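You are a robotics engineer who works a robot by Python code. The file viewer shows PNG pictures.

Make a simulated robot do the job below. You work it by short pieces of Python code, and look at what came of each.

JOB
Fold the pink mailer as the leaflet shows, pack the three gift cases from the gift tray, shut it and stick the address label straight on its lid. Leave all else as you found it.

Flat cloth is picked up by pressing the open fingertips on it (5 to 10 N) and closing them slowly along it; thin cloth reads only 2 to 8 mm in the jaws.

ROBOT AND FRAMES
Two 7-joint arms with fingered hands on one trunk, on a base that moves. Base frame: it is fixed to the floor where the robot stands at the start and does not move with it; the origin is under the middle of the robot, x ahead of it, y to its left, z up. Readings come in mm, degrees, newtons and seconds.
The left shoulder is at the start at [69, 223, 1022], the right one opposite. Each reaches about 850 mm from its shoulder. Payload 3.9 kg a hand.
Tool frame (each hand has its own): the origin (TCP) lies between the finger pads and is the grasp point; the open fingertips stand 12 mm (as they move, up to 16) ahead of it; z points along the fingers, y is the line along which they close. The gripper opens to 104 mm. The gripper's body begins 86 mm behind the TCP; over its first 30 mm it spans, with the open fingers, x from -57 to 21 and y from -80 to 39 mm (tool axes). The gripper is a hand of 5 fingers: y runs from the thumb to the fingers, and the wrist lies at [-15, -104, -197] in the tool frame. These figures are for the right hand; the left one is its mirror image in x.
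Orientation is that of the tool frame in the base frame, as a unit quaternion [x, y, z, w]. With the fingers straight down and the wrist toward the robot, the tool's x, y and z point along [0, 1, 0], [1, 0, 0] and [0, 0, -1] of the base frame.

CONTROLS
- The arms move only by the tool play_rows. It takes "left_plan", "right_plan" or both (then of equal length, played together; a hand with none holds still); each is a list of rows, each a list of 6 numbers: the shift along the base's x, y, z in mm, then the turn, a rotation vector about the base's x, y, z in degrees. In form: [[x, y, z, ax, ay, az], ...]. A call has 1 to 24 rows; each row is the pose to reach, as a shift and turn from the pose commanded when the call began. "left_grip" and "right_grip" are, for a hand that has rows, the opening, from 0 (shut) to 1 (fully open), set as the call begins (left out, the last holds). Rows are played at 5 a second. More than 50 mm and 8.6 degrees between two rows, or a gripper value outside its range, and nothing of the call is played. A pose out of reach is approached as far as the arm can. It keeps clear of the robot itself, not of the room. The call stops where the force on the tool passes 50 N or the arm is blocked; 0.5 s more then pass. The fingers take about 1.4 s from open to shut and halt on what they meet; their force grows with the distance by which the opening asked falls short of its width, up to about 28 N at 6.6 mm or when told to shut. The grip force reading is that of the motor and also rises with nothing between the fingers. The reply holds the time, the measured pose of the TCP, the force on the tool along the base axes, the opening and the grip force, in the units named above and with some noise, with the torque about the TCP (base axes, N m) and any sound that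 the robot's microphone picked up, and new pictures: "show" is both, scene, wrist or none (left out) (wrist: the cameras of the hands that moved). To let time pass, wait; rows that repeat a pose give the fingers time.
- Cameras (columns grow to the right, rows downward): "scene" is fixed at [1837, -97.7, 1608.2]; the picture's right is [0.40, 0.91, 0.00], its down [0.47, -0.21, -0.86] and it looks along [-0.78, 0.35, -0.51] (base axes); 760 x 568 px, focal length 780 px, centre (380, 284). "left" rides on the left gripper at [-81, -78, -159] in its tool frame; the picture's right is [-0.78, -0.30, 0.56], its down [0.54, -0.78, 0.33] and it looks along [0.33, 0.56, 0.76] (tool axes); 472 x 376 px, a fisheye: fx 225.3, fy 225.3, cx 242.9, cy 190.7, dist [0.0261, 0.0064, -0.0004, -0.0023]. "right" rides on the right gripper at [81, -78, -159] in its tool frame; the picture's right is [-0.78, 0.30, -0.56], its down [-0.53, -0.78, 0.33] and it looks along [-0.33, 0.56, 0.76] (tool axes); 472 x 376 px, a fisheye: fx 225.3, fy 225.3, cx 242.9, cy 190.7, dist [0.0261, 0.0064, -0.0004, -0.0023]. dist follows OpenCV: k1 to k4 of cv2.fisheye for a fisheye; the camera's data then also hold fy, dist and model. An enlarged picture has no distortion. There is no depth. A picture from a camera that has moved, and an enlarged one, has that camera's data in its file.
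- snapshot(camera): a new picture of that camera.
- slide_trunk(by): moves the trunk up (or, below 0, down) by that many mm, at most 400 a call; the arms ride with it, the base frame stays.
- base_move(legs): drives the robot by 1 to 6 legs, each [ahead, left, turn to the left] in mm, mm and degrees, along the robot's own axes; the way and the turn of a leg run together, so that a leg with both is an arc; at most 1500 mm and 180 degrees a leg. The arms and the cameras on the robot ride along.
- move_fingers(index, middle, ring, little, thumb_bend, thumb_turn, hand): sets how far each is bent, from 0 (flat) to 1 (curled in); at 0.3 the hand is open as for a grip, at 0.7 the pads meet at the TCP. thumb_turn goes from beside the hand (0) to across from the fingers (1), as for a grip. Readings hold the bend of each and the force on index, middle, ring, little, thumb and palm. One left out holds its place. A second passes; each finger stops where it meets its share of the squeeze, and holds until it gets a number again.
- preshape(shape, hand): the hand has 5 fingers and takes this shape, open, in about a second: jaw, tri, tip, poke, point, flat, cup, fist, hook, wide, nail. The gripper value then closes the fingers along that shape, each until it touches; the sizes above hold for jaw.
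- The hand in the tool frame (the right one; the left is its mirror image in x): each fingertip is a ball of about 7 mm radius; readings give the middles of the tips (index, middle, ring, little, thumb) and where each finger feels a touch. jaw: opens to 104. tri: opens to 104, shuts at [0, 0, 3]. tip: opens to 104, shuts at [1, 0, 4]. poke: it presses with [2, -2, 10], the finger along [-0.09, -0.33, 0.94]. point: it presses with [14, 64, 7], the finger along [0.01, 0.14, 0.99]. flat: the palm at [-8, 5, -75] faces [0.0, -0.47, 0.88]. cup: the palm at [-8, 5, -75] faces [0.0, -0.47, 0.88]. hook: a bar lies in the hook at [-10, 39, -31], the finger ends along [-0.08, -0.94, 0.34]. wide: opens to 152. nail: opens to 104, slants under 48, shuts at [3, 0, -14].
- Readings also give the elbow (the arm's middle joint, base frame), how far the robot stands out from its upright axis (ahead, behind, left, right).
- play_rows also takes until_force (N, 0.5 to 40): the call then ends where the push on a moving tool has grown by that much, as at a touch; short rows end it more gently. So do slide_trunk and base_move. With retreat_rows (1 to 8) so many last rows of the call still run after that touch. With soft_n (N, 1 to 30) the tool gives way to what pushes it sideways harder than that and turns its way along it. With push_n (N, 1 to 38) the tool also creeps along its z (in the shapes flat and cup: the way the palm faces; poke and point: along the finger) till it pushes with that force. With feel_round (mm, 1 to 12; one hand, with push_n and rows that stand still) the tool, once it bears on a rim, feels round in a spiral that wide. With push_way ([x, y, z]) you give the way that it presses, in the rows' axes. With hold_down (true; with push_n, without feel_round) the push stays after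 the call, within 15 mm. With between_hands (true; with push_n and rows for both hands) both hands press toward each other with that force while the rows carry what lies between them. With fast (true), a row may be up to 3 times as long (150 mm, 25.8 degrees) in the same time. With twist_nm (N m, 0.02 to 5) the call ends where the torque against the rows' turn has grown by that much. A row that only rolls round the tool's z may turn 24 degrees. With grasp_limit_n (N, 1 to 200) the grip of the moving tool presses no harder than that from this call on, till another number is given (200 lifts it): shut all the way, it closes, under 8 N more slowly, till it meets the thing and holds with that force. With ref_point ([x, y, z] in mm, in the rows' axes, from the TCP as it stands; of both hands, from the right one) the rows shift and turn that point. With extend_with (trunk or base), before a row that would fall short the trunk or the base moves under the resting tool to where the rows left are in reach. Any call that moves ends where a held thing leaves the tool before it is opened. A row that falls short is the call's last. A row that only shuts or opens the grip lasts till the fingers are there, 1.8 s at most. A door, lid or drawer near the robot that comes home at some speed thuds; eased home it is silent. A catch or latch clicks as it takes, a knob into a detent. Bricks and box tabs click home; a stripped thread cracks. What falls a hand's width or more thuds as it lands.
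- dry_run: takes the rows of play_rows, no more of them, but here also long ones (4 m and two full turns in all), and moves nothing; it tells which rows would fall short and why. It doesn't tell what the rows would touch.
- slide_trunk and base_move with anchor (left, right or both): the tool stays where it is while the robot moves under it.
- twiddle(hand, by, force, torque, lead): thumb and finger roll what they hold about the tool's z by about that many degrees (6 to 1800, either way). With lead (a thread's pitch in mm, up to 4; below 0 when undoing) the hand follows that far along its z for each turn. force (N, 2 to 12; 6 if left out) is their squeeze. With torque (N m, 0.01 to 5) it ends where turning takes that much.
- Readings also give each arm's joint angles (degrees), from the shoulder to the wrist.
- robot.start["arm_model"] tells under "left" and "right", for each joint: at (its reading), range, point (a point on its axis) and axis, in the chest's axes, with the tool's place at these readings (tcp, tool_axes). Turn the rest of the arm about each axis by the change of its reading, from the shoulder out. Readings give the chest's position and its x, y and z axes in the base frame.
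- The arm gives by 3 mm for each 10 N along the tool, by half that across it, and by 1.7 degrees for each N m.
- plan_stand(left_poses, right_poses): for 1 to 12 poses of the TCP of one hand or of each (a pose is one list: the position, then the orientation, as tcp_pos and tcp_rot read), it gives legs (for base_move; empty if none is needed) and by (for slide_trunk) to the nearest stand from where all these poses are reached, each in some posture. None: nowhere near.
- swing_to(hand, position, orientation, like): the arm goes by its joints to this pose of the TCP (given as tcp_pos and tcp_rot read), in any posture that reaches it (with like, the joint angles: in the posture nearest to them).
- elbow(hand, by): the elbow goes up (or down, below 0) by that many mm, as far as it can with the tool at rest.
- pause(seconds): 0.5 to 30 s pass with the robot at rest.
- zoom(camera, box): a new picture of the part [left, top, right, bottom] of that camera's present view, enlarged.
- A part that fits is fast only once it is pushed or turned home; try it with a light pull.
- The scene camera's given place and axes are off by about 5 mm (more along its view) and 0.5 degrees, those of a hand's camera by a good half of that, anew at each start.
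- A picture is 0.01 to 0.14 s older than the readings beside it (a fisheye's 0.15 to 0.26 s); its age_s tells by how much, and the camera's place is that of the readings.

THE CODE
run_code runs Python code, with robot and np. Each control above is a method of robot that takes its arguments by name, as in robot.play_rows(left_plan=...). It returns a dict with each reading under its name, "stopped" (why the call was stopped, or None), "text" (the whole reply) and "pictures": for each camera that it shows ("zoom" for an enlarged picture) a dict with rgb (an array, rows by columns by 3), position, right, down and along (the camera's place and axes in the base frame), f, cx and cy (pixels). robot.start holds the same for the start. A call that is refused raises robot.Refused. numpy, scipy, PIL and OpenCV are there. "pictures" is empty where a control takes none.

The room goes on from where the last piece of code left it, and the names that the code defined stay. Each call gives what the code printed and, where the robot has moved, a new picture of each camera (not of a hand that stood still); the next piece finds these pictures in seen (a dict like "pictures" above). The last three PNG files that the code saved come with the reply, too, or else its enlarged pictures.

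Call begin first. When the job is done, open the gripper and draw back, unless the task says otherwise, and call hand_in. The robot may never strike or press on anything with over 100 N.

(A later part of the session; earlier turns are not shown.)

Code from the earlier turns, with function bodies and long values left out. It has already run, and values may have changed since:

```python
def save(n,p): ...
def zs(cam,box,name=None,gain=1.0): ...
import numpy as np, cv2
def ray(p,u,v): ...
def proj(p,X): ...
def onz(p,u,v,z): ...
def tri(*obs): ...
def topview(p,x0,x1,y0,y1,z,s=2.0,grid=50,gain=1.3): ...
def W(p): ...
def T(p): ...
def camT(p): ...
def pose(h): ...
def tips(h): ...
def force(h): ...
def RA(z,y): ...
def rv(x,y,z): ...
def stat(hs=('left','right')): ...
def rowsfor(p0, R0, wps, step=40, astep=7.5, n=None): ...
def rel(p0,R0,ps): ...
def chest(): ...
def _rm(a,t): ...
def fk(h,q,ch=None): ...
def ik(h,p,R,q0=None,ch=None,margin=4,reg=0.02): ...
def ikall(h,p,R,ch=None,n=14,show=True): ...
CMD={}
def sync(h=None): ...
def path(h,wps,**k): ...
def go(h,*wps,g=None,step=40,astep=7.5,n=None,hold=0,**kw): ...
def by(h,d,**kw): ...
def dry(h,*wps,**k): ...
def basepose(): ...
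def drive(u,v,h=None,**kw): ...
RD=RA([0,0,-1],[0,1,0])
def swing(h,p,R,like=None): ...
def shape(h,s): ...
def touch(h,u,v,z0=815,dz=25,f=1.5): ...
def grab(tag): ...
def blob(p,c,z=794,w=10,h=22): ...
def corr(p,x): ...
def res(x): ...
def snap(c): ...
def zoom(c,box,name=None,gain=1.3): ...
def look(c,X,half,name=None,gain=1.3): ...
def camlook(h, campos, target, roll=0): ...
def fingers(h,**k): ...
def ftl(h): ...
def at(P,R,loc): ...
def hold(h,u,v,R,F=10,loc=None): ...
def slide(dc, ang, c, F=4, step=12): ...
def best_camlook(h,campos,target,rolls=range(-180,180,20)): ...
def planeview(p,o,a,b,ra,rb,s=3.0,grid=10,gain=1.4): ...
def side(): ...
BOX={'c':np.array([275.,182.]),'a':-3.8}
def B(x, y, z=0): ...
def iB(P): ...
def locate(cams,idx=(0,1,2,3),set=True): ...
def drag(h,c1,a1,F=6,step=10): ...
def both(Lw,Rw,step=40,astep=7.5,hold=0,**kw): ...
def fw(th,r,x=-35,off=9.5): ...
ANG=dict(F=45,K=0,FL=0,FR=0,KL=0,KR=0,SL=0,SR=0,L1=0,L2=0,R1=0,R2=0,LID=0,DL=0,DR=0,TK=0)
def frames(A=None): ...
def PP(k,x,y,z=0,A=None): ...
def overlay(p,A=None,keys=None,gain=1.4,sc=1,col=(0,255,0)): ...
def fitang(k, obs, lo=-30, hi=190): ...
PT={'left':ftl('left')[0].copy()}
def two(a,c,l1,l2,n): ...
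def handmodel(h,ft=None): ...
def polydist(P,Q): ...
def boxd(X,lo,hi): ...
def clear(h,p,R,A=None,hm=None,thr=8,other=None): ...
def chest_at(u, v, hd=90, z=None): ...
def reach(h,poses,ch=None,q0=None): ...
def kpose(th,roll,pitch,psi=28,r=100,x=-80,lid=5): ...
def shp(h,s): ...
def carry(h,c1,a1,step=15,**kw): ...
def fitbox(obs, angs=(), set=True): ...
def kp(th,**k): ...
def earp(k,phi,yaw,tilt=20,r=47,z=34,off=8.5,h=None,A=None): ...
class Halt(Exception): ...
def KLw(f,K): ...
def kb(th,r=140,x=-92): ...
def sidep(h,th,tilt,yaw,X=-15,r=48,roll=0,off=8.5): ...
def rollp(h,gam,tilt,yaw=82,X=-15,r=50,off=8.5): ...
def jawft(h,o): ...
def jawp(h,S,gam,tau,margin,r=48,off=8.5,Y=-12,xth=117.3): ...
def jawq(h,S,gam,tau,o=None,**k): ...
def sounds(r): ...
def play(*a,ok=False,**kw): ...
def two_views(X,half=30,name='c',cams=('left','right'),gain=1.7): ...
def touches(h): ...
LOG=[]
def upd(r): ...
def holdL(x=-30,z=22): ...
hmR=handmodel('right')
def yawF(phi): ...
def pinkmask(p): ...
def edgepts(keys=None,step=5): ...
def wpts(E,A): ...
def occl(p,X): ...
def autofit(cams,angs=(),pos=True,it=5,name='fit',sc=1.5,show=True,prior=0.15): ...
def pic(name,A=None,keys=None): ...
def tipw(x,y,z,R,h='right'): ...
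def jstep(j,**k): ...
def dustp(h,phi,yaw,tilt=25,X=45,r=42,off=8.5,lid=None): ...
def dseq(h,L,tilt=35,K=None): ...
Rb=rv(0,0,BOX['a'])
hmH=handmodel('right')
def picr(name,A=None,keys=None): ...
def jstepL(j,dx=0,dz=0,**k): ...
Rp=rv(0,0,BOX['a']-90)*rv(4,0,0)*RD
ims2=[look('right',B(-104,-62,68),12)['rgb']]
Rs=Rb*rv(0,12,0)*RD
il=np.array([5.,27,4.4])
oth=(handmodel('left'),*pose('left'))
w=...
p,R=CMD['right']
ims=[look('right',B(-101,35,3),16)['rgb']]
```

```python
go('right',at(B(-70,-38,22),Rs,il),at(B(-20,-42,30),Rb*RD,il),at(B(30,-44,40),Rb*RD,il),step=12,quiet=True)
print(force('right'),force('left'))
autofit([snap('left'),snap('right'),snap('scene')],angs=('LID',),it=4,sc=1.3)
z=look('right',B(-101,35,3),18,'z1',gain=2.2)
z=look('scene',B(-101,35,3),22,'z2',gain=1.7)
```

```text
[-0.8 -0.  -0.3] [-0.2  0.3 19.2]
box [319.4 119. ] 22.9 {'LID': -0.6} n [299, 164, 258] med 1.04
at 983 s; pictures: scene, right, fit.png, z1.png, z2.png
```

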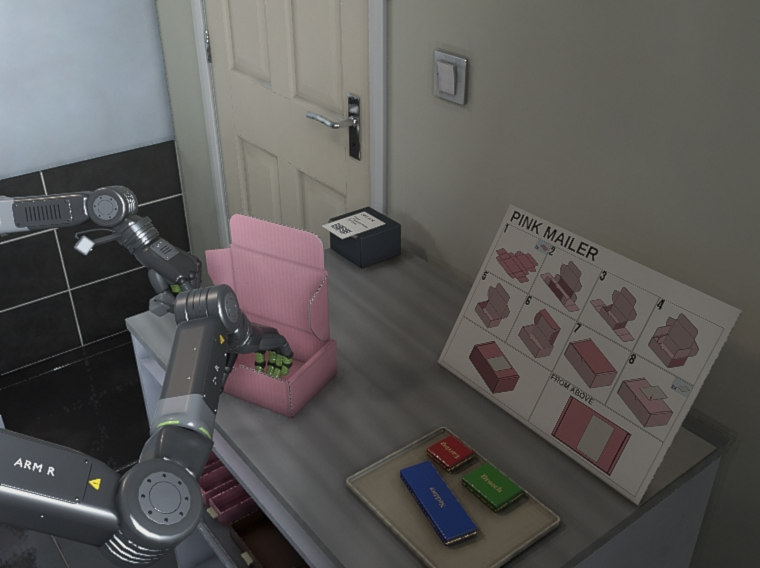

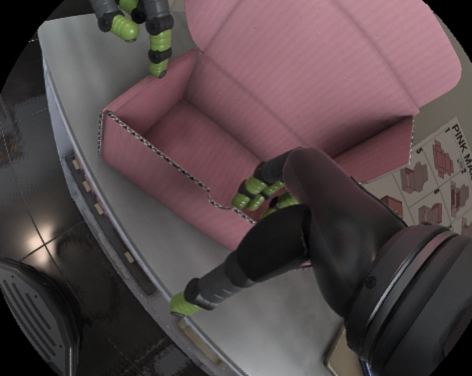

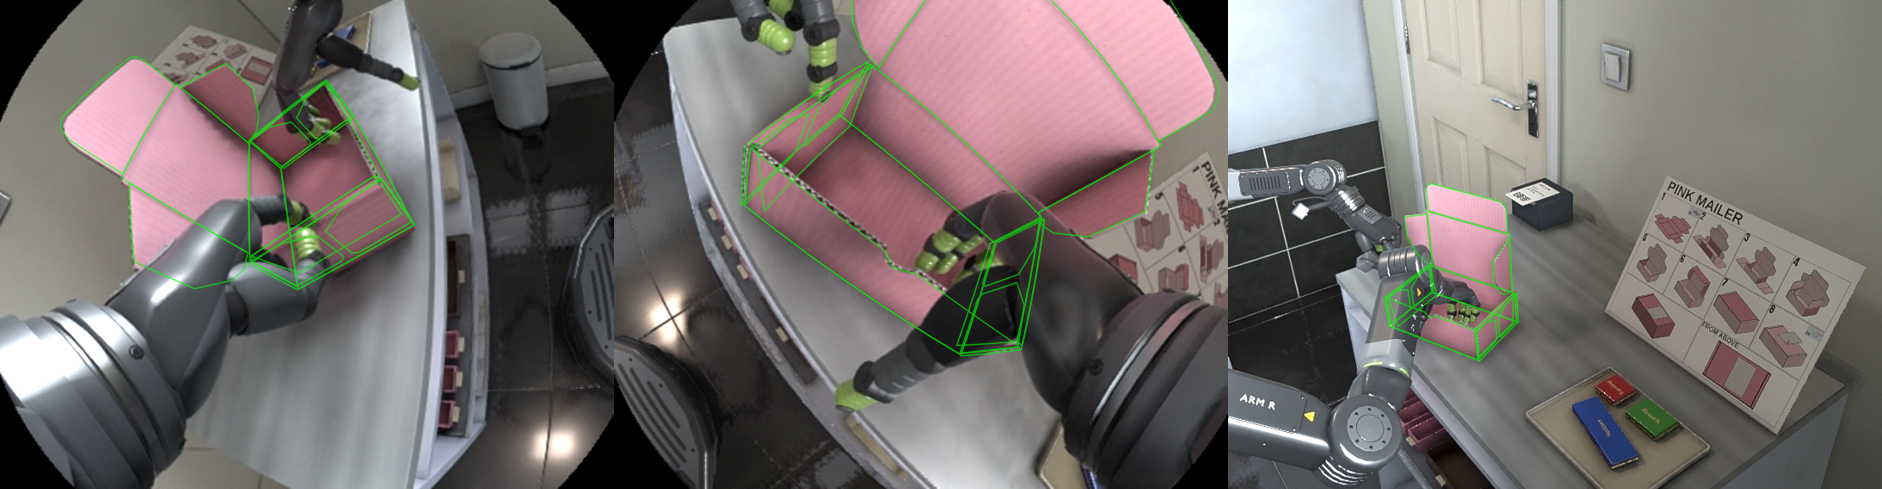

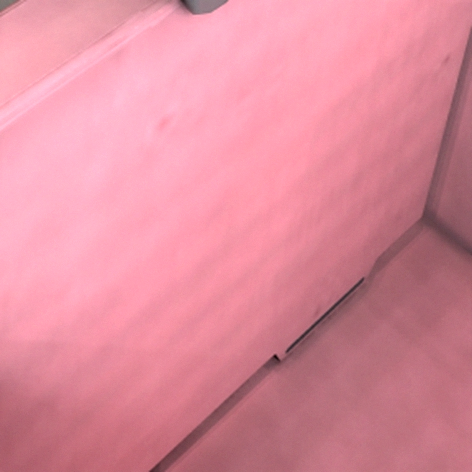

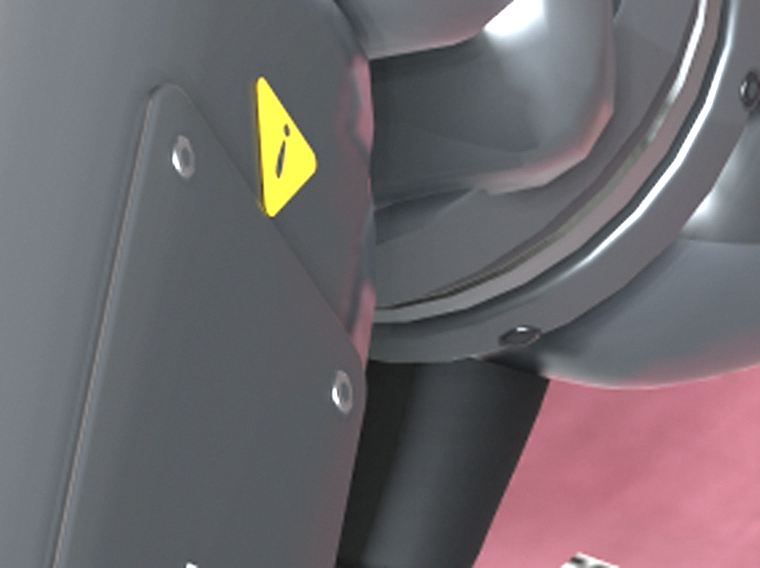

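```python
print(tips('left')[0],iB(tips('left')[0]))
cl,cr,cs=snap('left'),snap('right'),snap('scene')
for cams in([cl],[cr],[cs],[cl,cr]):
    sv=dict(BOX); autofit(cams,angs=(),it=4,show=False); print('   ',iB(tips('left')[0])); BOX.update(sv)
z=look('right',tips('left')[0],22); im=overlay(z,keys=['SL','L1'])
uv=proj(z,tips('left')[0])[0]; cv2.circle(im,(int(uv[0]),int(uv[1])),4,(255,0,0),-1)
z2=look('left',tips('left')[0],22); im2=overlay(z2,keys=['SL','L1'])
uv=proj(z2,tips('left')[0])[0]; cv2.circle(im2,(int(uv[0]),int(uv[1])),4,(255,0,0),-1)
save('z1',np.hstack([im,im2]))
```

```text
[220.5  71.5 865.9] [-109.6   -5.3   74.4]
box [316.8 117.9] 22.8 {} n [305] med 1.4
    [-106.8   -5.5   74.4]
box [318.2 118. ] 22.4 {} n [163] med 0.83
    [-108.    -5.7   74.4]
box [319.6 119. ] 23.1 {} n [256] med 0.8
    [-109.8   -4.9   74.4]
box [317.9 118.2] 22.7 {} n [298, 165] med 1.09
    [-107.9   -5.4   74.4]
at 983 s; pictures: z1.png
```

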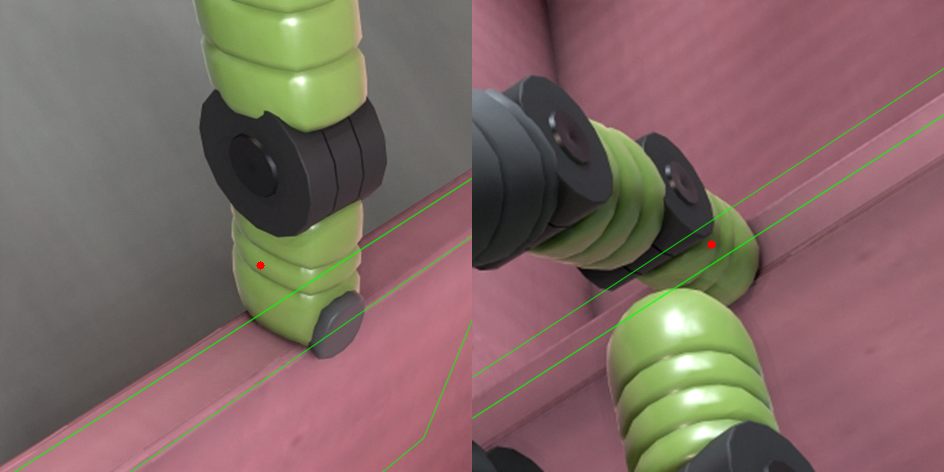

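```python
BOX['c']=np.array([318.2,118.]);BOX['a']=22.6; Rb=rv(0,0,BOX['a'])
p,R=CMD['left']
go('left',(p+[0,0,12],R),step=3,quiet=True); go('left',(p+[0,0,50],R),step=10,quiet=True); sync('left')
Rj=rv(0,0,BOX['a']-90)*rv(-2,0,0)*RD
go('left',(B(-135,0,125),Rj),quiet=True)
shape('left','jaw'); sync('left')
go('left',(B(-96,2,110),Rj),g=58/104,hold=3,quiet=True)
go('right',(B(20,-75,125),Rb*RD),step=25,quiet=True)
shape('right','point'); upd(robot.pause(seconds=0.6)); sync('right')
ANG.update(L1=68,L2=90)
autofit([snap('left'),snap('right')],angs=('LID',),it=4)
Rq=rv(0,0,BOX['a']+12)*rv(3,0,0)*RD
hl=handmodel('left',jawft('left',14)); wj=(B(-104,2,30),Rj)
print(clear('left',*wj,hm=hl,A={'L1':88,'L2':88}))
for y in(-45,-52): print(clear('right',*at(B(-102,y,77),Rq,PT['right']),hm=hmR,other=(hl,*wj)))
```

```text
box [305.3 112.4] 22.4 {'LID': 0.8} n [263, 211] med 1.49
{'FL:idxD': 7, 'FL:thD': 5, 'KL:ringD': 7, 'KL:litD': 8, 'KL:thD': 5, 'KL:midD': 6, 'SL:thD': 2, 'L2:ringD': 0, 'L2:litD': 2, 'L2:idxD': 0, 'L2:midD': 0}
{'FL:idxD': 2, 'SL:idxD': 1, 'L1:idxD': -4, 'L2:idxD': -4, 'hands:idx/palm': 22}
{'F:idxD': 7, 'FL:idxD': 1, 'SL:idxD': 1, 'L1:idxD': -4, 'L2:idxD': -4}
at 994 s; pictures: scene, right, left, fit.png
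```

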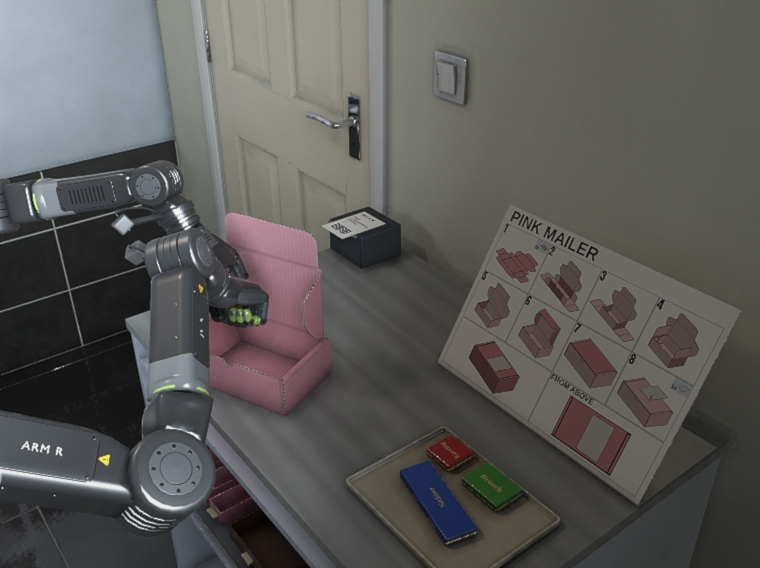

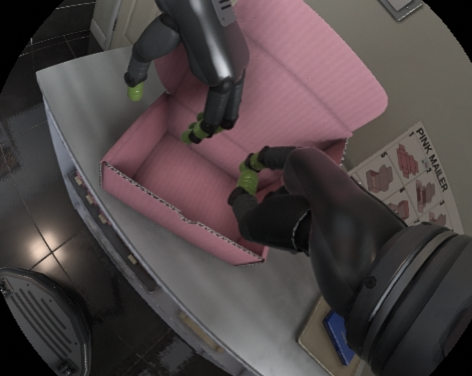

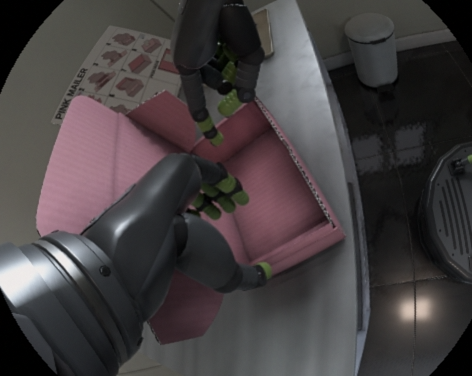

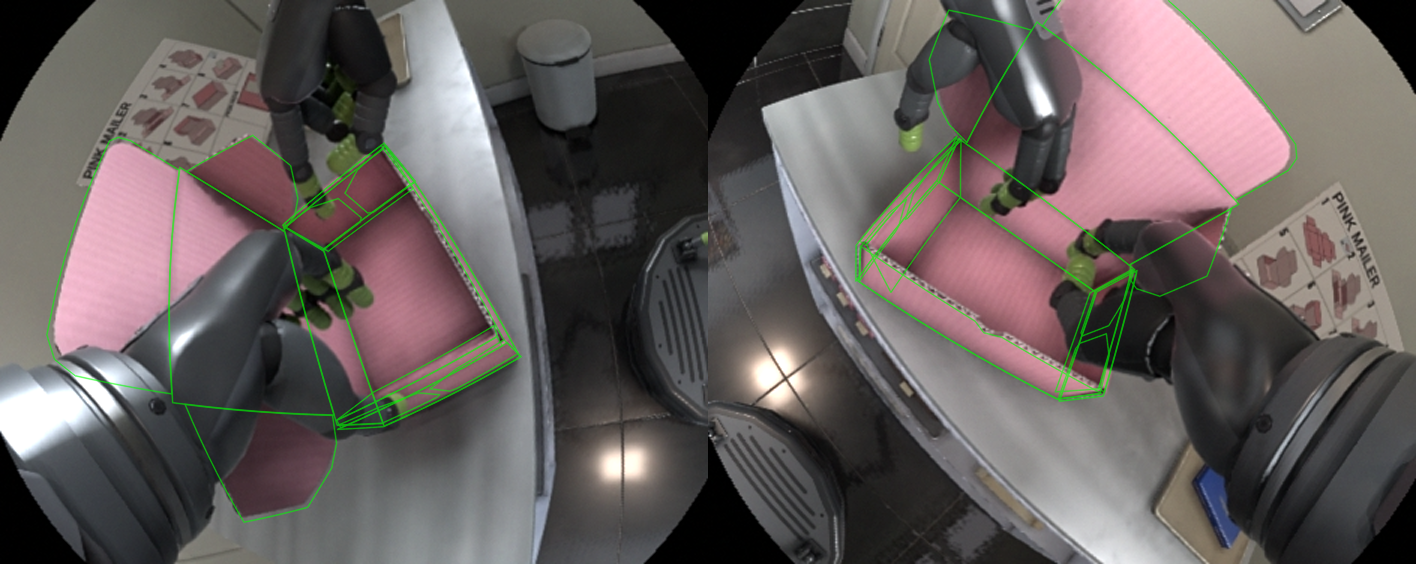

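```python
Rb=rv(0,0,BOX['a']); Rj=rv(0,0,BOX['a']-90)*rv(-2,0,0)*RD
go('left',(B(-98,0,100),Rj),quiet=True)
go('left',(B(-98,0,30),Rj),step=12,until_force=5,quiet=True)
for o in(36,26,19,14.5):
    r=go('left',(B(-110.5+o/2,0,30),Rj),g=o/104,hold=2,step=5,quiet=True,grasp_limit_n=28); print(o,np.round(Rb.inv().apply(force('left')),1),r['left_opening'],r['left_finger forces'])
z=look('right',B(-101,0,3),50,'z1',gain=2.0)
autofit([snap('left'),snap('right')],angs=(),it=3)
```

```text
36 [ 0.2 -0.6 -0.6] 37.0 [0.1, 0.0, 0.0, 0.1, 0.0, 0.1]
26 [-0.2 -0.7 -0.8] 25.8 [0.1, 0.1, 0.0, 0.0, 0.0, 0.1]
19 [-0.6  0.1  0.2] 17.3 [2.9, 0.2, 0.4, 0.1, 3.3, 0.0]
14.5 [-0.4  0.2  0.4] 13.0 [0.6, 0.0, 0.1, 0.0, 0.2, 0.0]
box [308.  113.3] 22.5 {} n [200, 196] med 1.2
at 1003 s; pictures: scene, left, z1.png, fit.png
```

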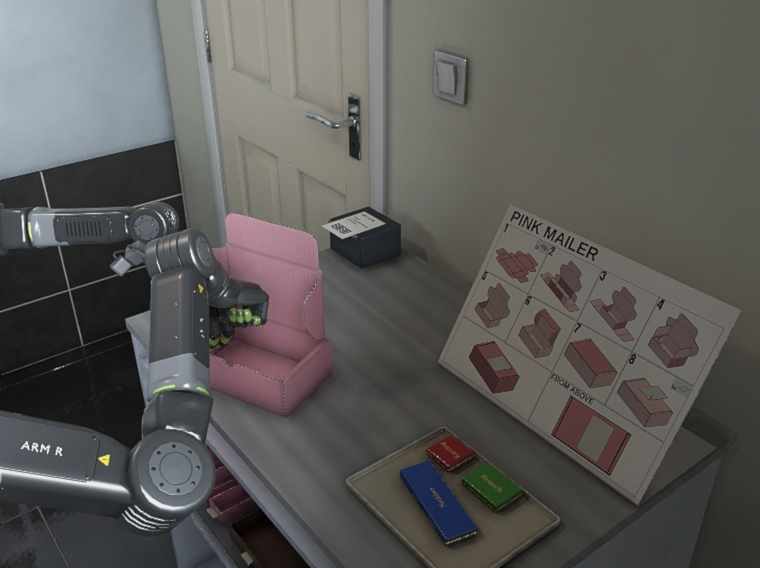

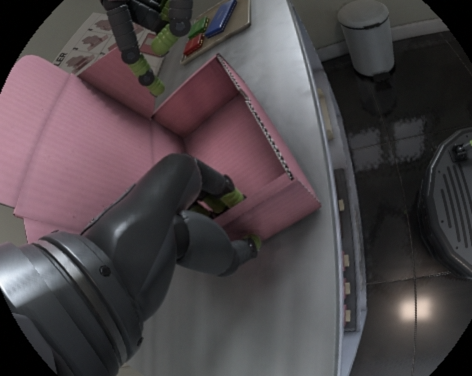

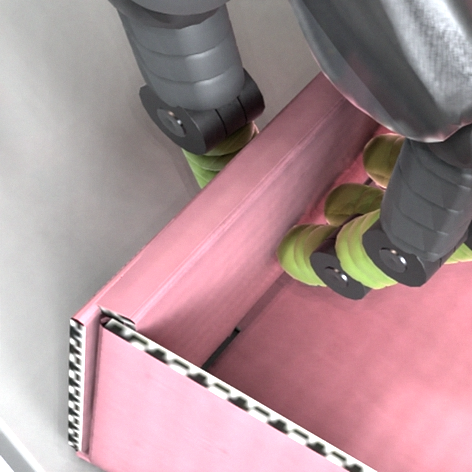

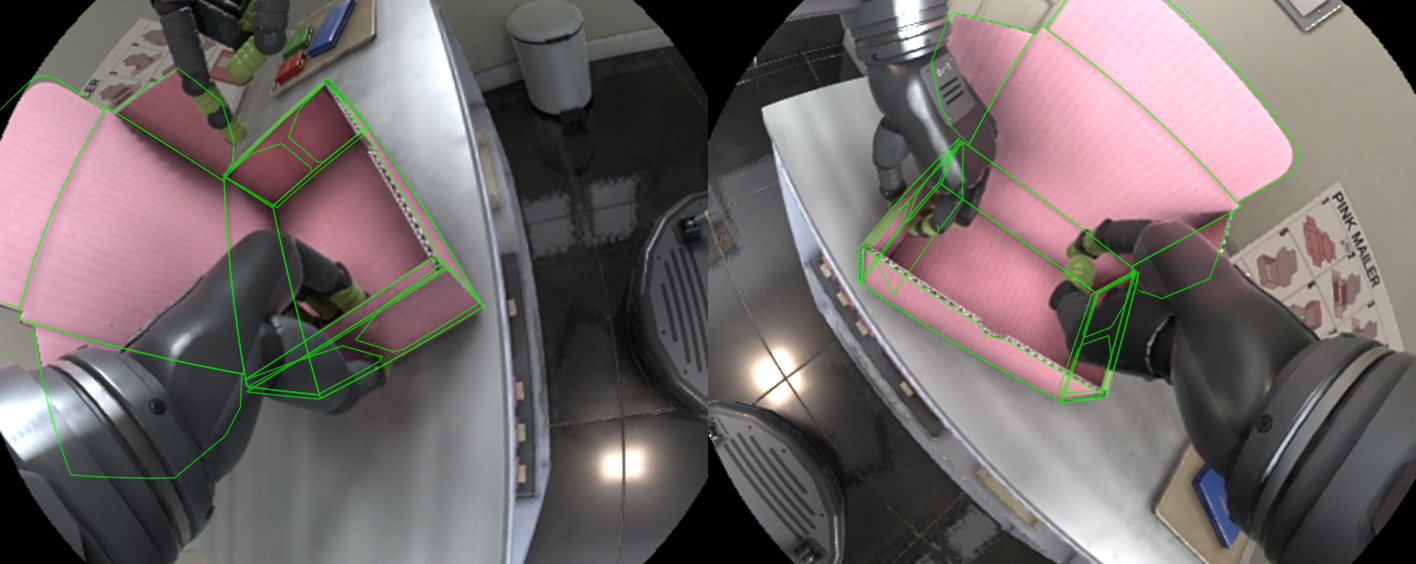

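```python
z=look('right',B(-101,-28,3),14,'z1',gain=2.4)
z=look('right',B(-104,-62,68),12,'z2',gain=1.6)
print([l for t in LOG[-8:] for l in t.split('\n') if 'heard' in l])
```

```text
[]
at 1003 s; pictures: z1.png, z2.png
```

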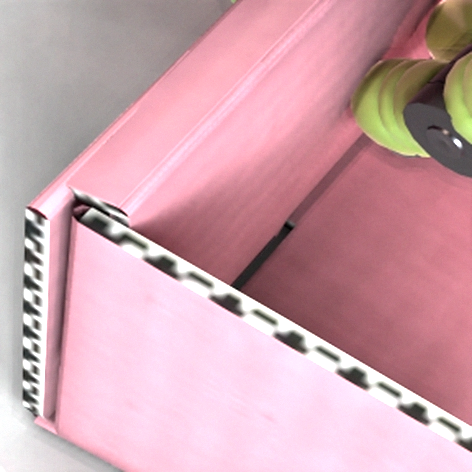

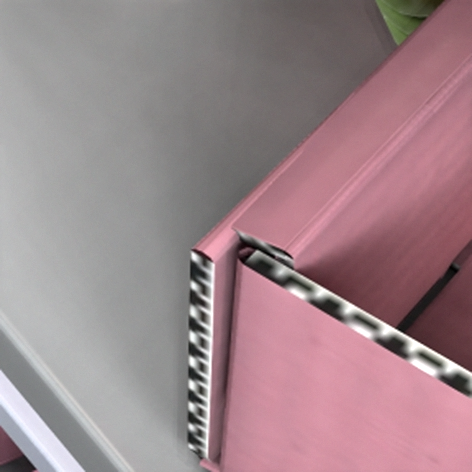

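```python
Rb=rv(0,0,BOX['a']); ANG.update(L1=88,L2=93)
r=go('left',CMD['left'],g=18/104,hold=4,quiet=True); print(np.round(Rb.inv().apply(force('left')),1),r['left_opening'],r['left_finger forces'])
z=look('right',B(-101,-28,3),14,'z1',gain=2.4)
```

```text
[-0.3 -0.  -0.3] 16.2 [0.0, 0.1, 0.0, 0.0, 0.1, 0.0]
at 1004 s; pictures: scene, left, z1.png
```

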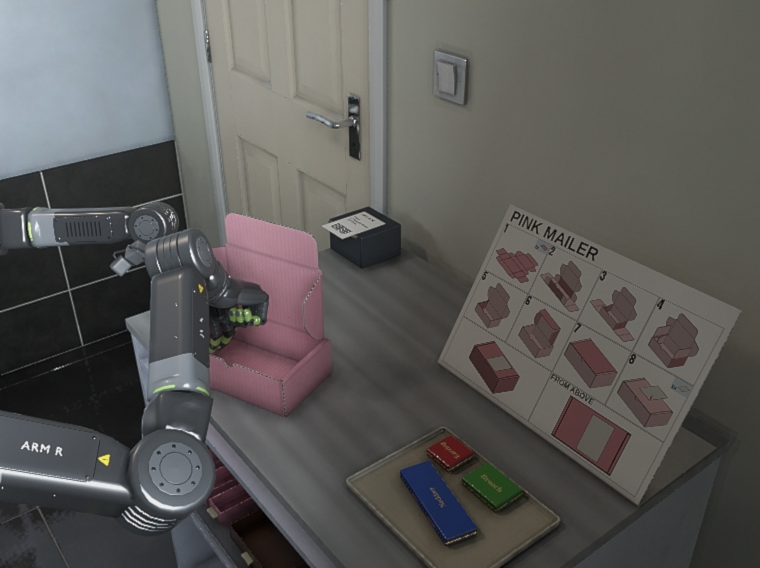

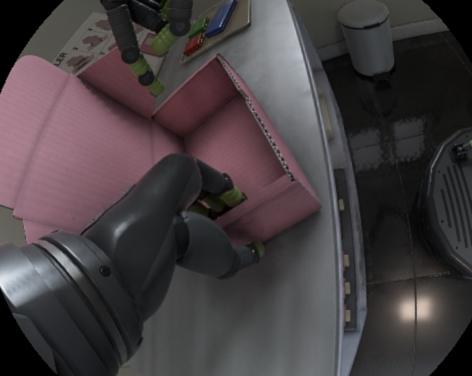

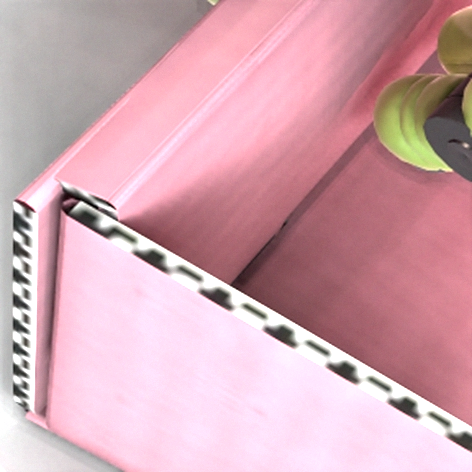

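```python
Rq=rv(0,0,BOX['a']+12)*rv(3,0,0)*RD
go('right',at(B(-60,-70,120),Rq,PT['right']),at(B(-102,-50,100),Rq,PT['right']),at(B(-102,-50,84),Rq,PT['right']),step=15,quiet=True)
z=look('left',B(-102,-50,75),20,'z1',gain=1.6); z=look('right',B(-102,-50,75),20,'z2',gain=1.6)
```

```text
at 1007 s; pictures: scene, right, z1.png, z2.png
```

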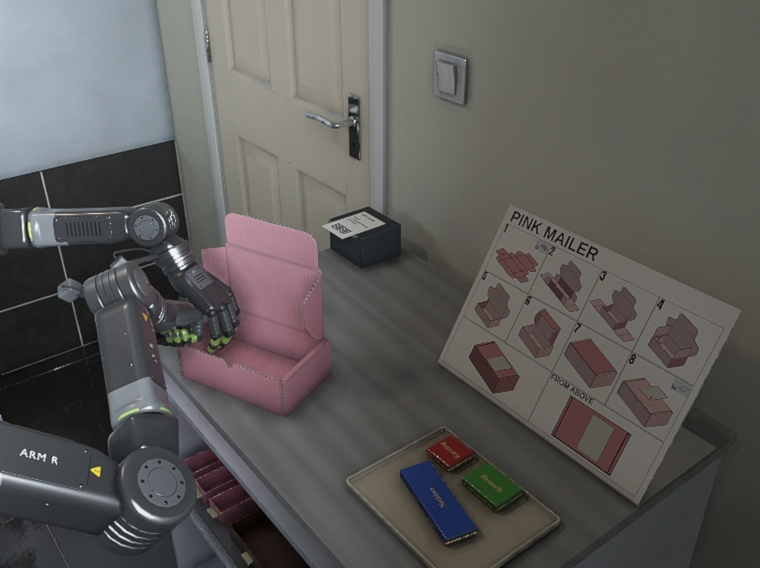

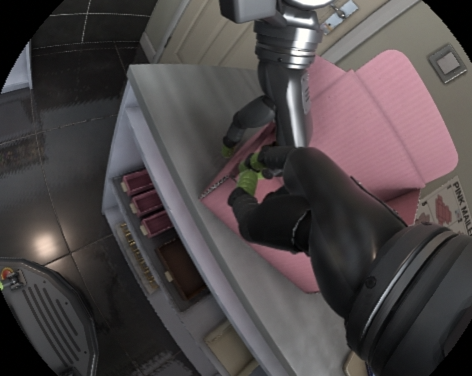

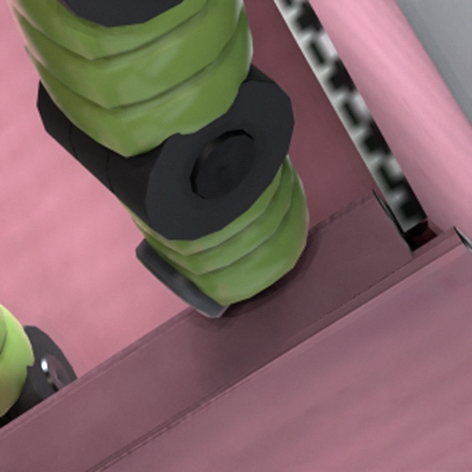

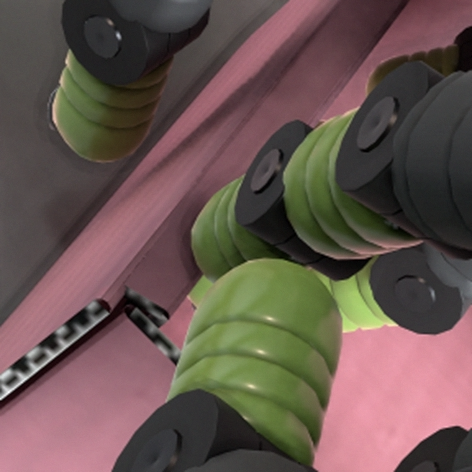

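```python
r=go('right',at(B(-102,-50,72),Rq,PT['right']),step=3,until_force=2.5,quiet=True); print(iB(tips('right')[0]))
ims=[look('scene',B(-101,37,3),18)['rgb']]; i2=[look('left',B(-102,-50,75),20)['rgb']]
r=go('right',CMD['right'],hold=5,push_n=20,push_way=[0,0,-1],hold_down=True,quiet=True); print(np.round(Rb.inv().apply(force('right')),1),iB(tips('right')[0]),np.round(Rb.inv().apply(force('left')),1),r['left_finger forces'])
ims.append(look('scene',B(-101,37,3),18)['rgb']); i2.append(look('left',B(-102,-50,75),20)['rgb'])
save('z1',np.clip(np.hstack(ims)*1.8,0,255).astype(np.uint8)); save('z2',np.clip(np.hstack(i2)*1.8,0,255).astype(np.uint8))
```

```text
STOPPED: stopped in row 3 (right hand): the force on the tool changed by as much as was asked; the commanded pose now lies on the row's line, as far along as the tool got
R p [280.8 -16.9 865.7] z [-0.03, 0.04, -1.0] y [-0.57, 0.82, 0.05] F [-0.7  0.2  1.1] open 96.0 ff [1.1, 0.1, 0.0, 0.0, 0.1, 0.0] q [52, 18, -59, 109, 32, -81, 35]
   right joints allow a turn about the tool's z of: [60.0, -200.0] | stopped in row 3 (right hand): the force on the tool changed by as much as was asked; the commanded pose now lies on the row's line, as far along as the tool got
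[-101.6  -51.5   77.3]
!!!! heard: click, click
[ 1.6 -3.4 17.6] [-101.8  -48.9   75.7] [0.9 0.6 0.1] [0.0, 0.0, 0.1, 0.0, 0.0, 0.1]
at 1010 s; pictures: scene, right, z1.png, z2.png
```

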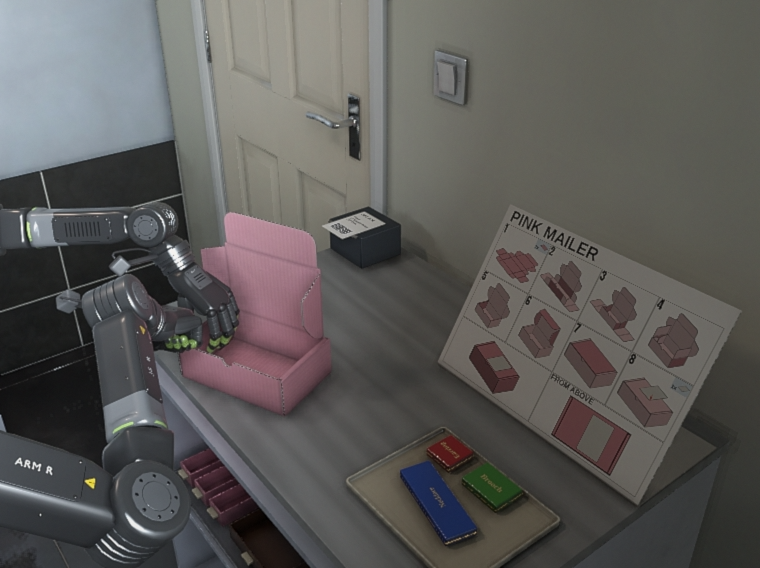

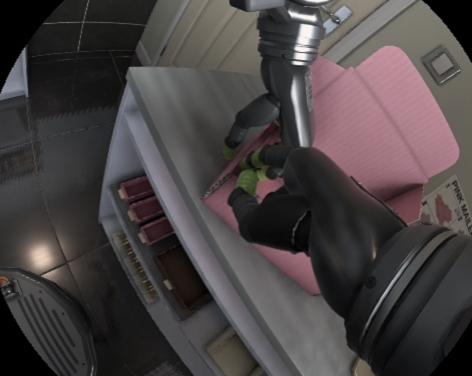

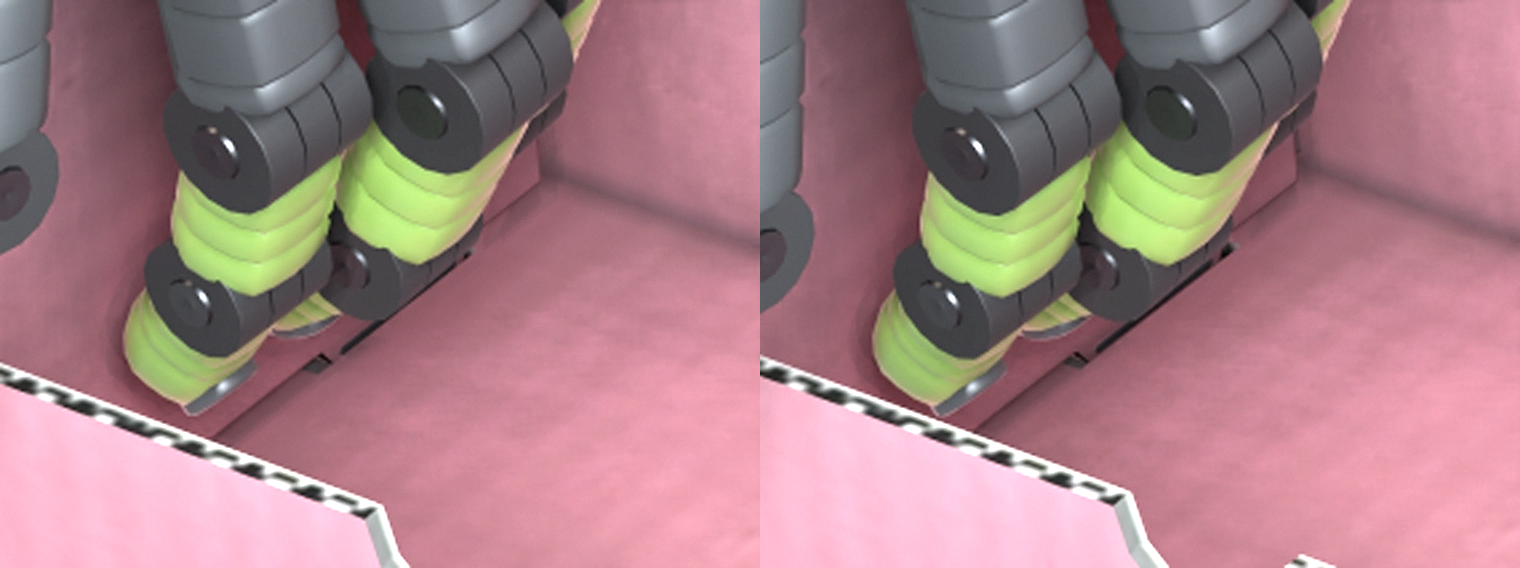

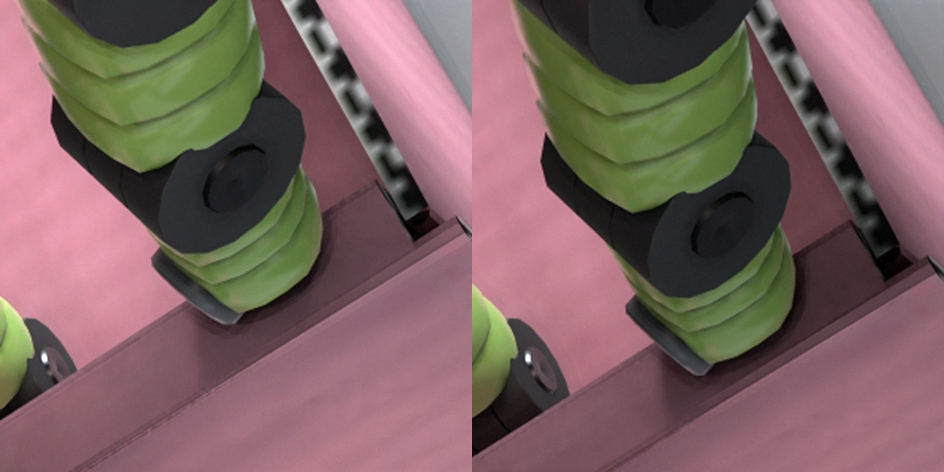

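```python
r=go('right',CMD['right'],hold=5,push_n=28,push_way=[0,0,-1],hold_down=True,quiet=True); print(np.round(Rb.inv().apply(force('right')),1),iB(tips('right')[0]))
ims=[look('scene',B(-101,37,3),18)['rgb']]
upd(robot.pause(seconds=3))
r=go('right',CMD['right'],hold=8,push_n=3,push_way=[0,0,-1],hold_down=True,quiet=True); print(np.round(Rb.inv().apply(force('right')),1),iB(tips('right')[0]))
p,R=CMD['right']
r=go('right',(p+[0,0,6],R),step=2,quiet=True); r=go('right',(p+[0,0,30],R),step=8,quiet=True); print(np.round(force('right'),1),iB(tips('right')[0]))
sync('right')
ims.append(look('scene',B(-101,37,3),18)['rgb'])
r=go('left',CMD['left'],g=0.4,hold=4,quiet=True,grasp_limit_n=200); print(r['left_opening'],r['left_finger forces'])
p,R=CMD['left']; go('left',(p+[0,0,40],R),step=12,quiet=True)
upd(robot.pause(seconds=10))
ims.append(look('scene',B(-101,37,3),18)['rgb'])
save('z1',np.clip(np.hstack([i[:,150:650] for i in ims])*1.8,0,255).astype(np.uint8))
```

```text
[ 1.7 -4.7 27. ] [-104.7  -48.8   73.3]
[ 1.  -0.3  3.6] [-100.5  -58.9   78. ]
[ 0.  -0.8 -0.5] [-102.3  -52.2  106.3]
40.6 [0.0, 0.0, 0.0, 0.0, 0.1, 0.0]
at 1032 s; pictures: scene, right, left, z1.png
```

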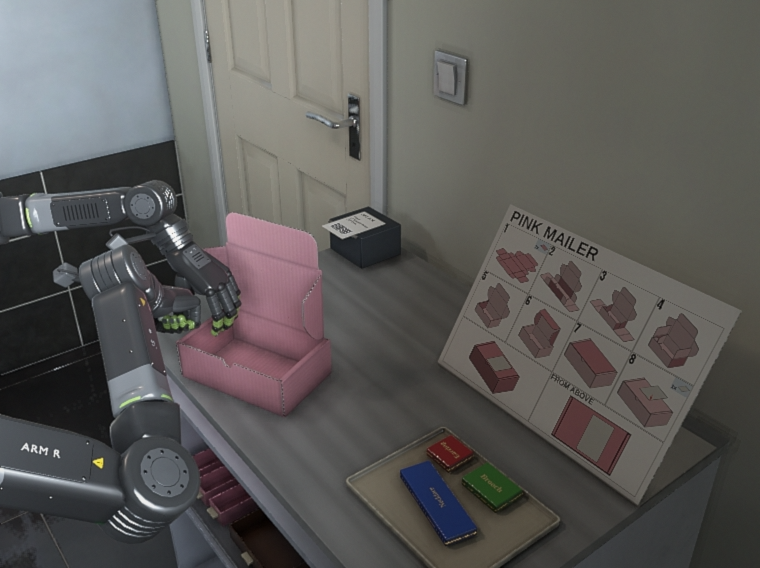

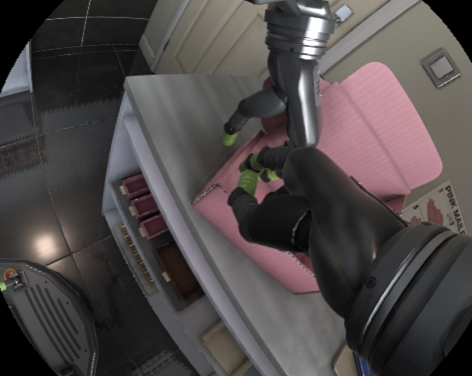

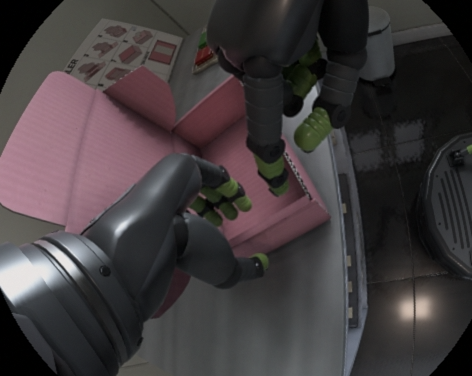

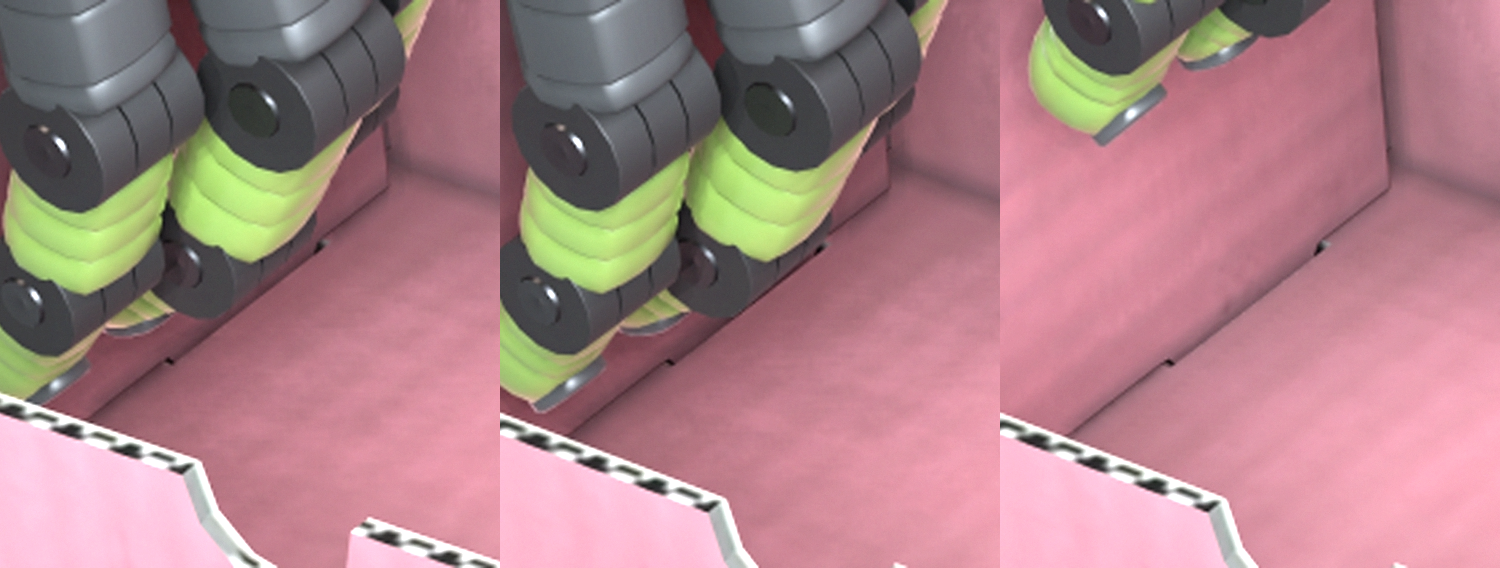

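```python
ANG.update(L1=90,L2=90)
p,R=CMD['left']; go('left',(B(-104,-2,105),R),(B(-200,-30,150),rv(0,0,BOX['a']-75)*rv(15,0,0)*RD),step=25,quiet=True)
Rq=rv(0,0,BOX['a']+5)*rv(-4,0,0)*RD
go('right',at(B(0,-60,130),Rq,PT['right']),at(B(102,-35,110),Rq,PT['right']),step=30,quiet=True)
autofit([snap('left'),snap('right'),snap('scene')],angs=('F',),it=4,sc=1.3); Rb=rv(0,0,BOX['a'])
go('right',at(B(102,-35,85),Rq,PT['right']),step=10,quiet=True)
z=look('right',B(102,-35,75),22,'z1',gain=1.6); z=look('scene',B(102,-35,70),50,'z2',gain=1.6)
```

```text
box [309.4 114.7] 22.0 {'F': 89.9} n [318, 255, 234] med 1.51
at 1037 s; pictures: scene, right, left, fit.png, z1.png, z2.png
```

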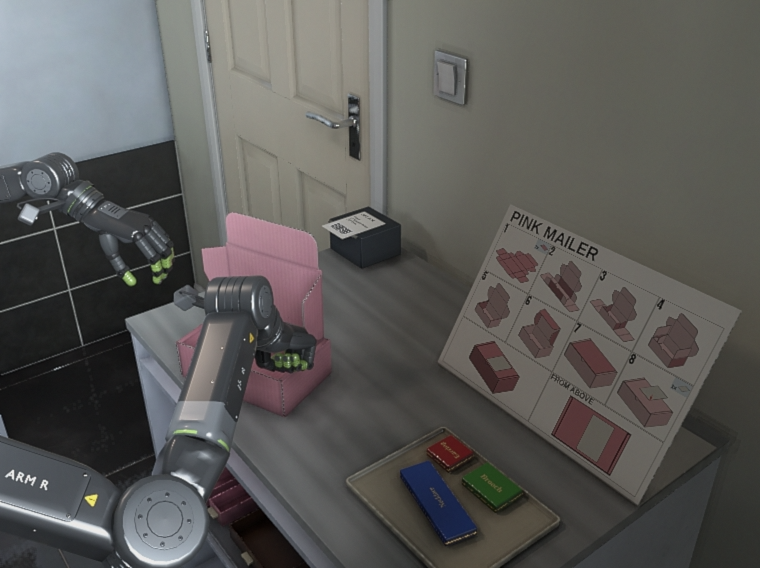

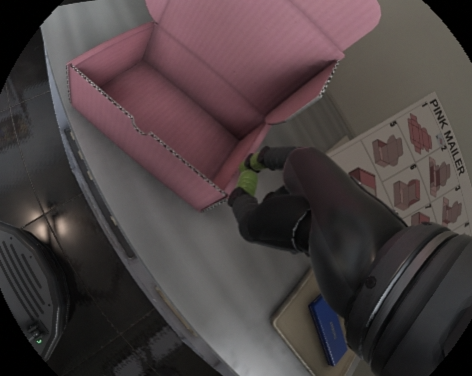

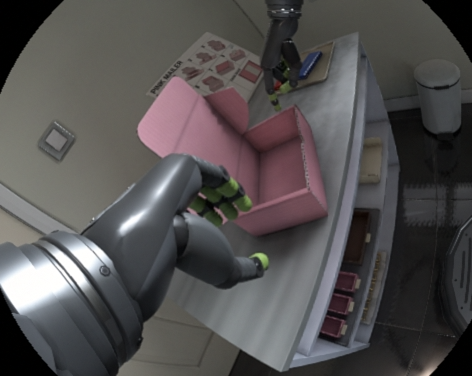

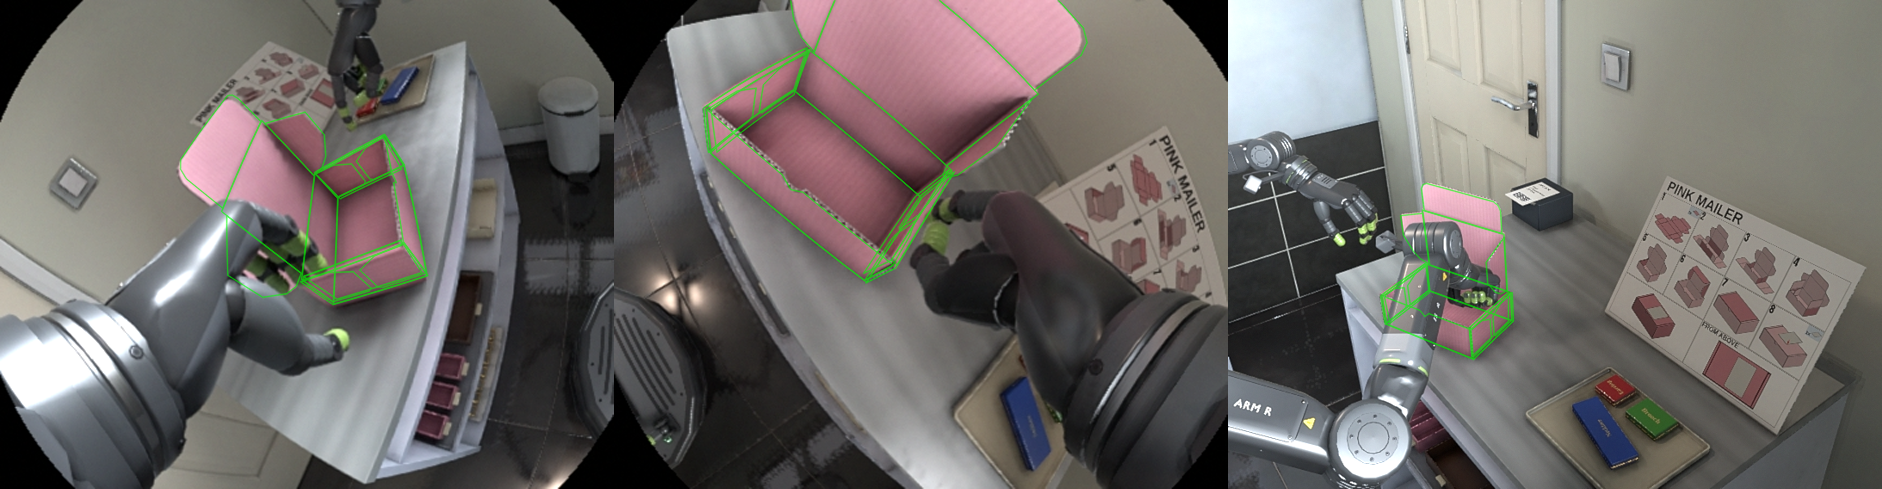

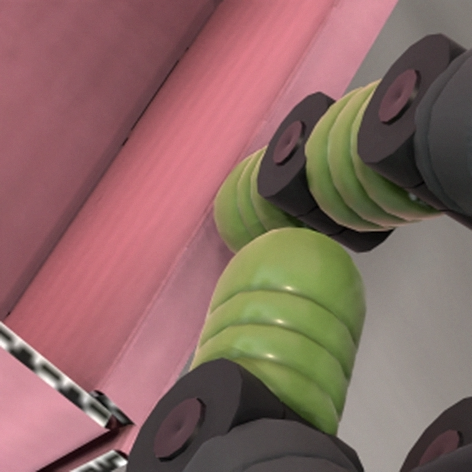

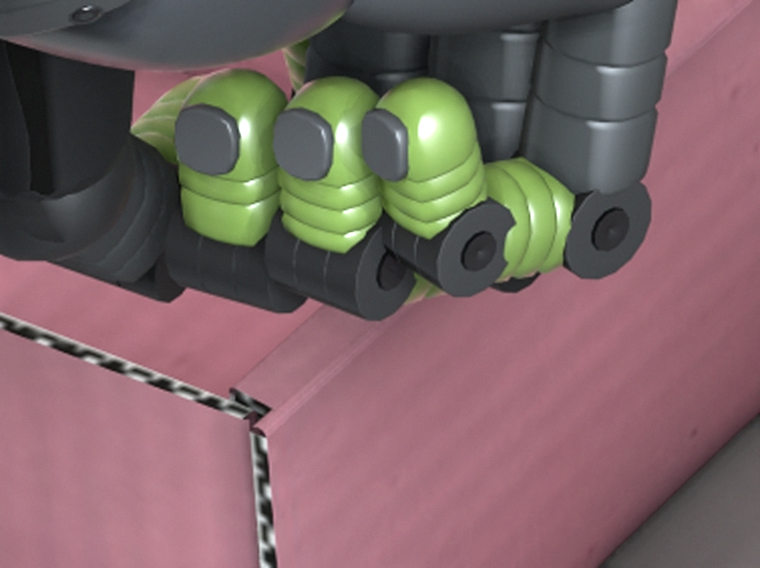

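```python
ims=[look('left',B(101,10,3),40)['rgb']]; i2=[look('right',B(101,35,3),14)['rgb']]
r=go('right',at(B(102,-35,72),Rq,PT['right']),step=3,until_force=2.5,quiet=True); print(iB(tips('right')[0]))
for F in(18,29):
    r=go('right',CMD['right'],hold=5,push_n=F,push_way=[0,0,-1],hold_down=True,quiet=True); print(np.round(Rb.inv().apply(force('right')),1),iB(tips('right')[0]))
upd(robot.pause(seconds=2))
r=go('right',CMD['right'],hold=8,push_n=3,push_way=[0,0,-1],hold_down=True,quiet=True); print(np.round(Rb.inv().apply(force('right')),1),iB(tips('right')[0]))
p,R=CMD['right']
r=go('right',(p+[0,0,6],R),step=2,quiet=True); r=go('right',at(B(102,-35,86),Rq,PT['right']),step=8,quiet=True); print(np.round(force('right'),1),iB(tips('right')[0]))
sync('right')
ims.append(look('left',B(101,10,3),40)['rgb']); i2.append(look('right',B(101,35,3),14)['rgb'])
save('z1',np.clip(np.vstack([np.hstack(ims),np.hstack(i2)])*2.2,0,255).astype(np.uint8))
```

```text
STOPPED: stopped in row 5 (right hand): the force on the tool changed by as much as was asked; the commanded pose now lies on the row's line, as far along as the tool got
R p [458.6  73.7 871.9] z [0.03, -0.05, -1.0] y [-0.46, 0.88, -0.06] F [0.7 0.5 1.7] open 0.0 ff [1.1, 0.0, 0.0, 0.0, 0.1, 0.1] q [54, 32, -45, 96, 49, -78, 15]
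   right joints allow a turn about the tool's z of: [70.0, -110.0] | stopped in row 5 (right hand): the force on the tool changed by as much as was asked; the commanded pose now lies on the row's line, as far along as the tool got
[102.6 -32.3  76.4]
[ 0.6 -5.7 15.6] [101.  -33.3  75.5]
[  1.6 -11.5  26.1] [100.3 -32.3  75.5]
[-0.5  0.9  3.9] [101.  -33.2  75.5]
[ 0.9 -0.1 -0.7] [105.  -38.2  82.7]
at 1048 s; pictures: scene, right, z1.png
```

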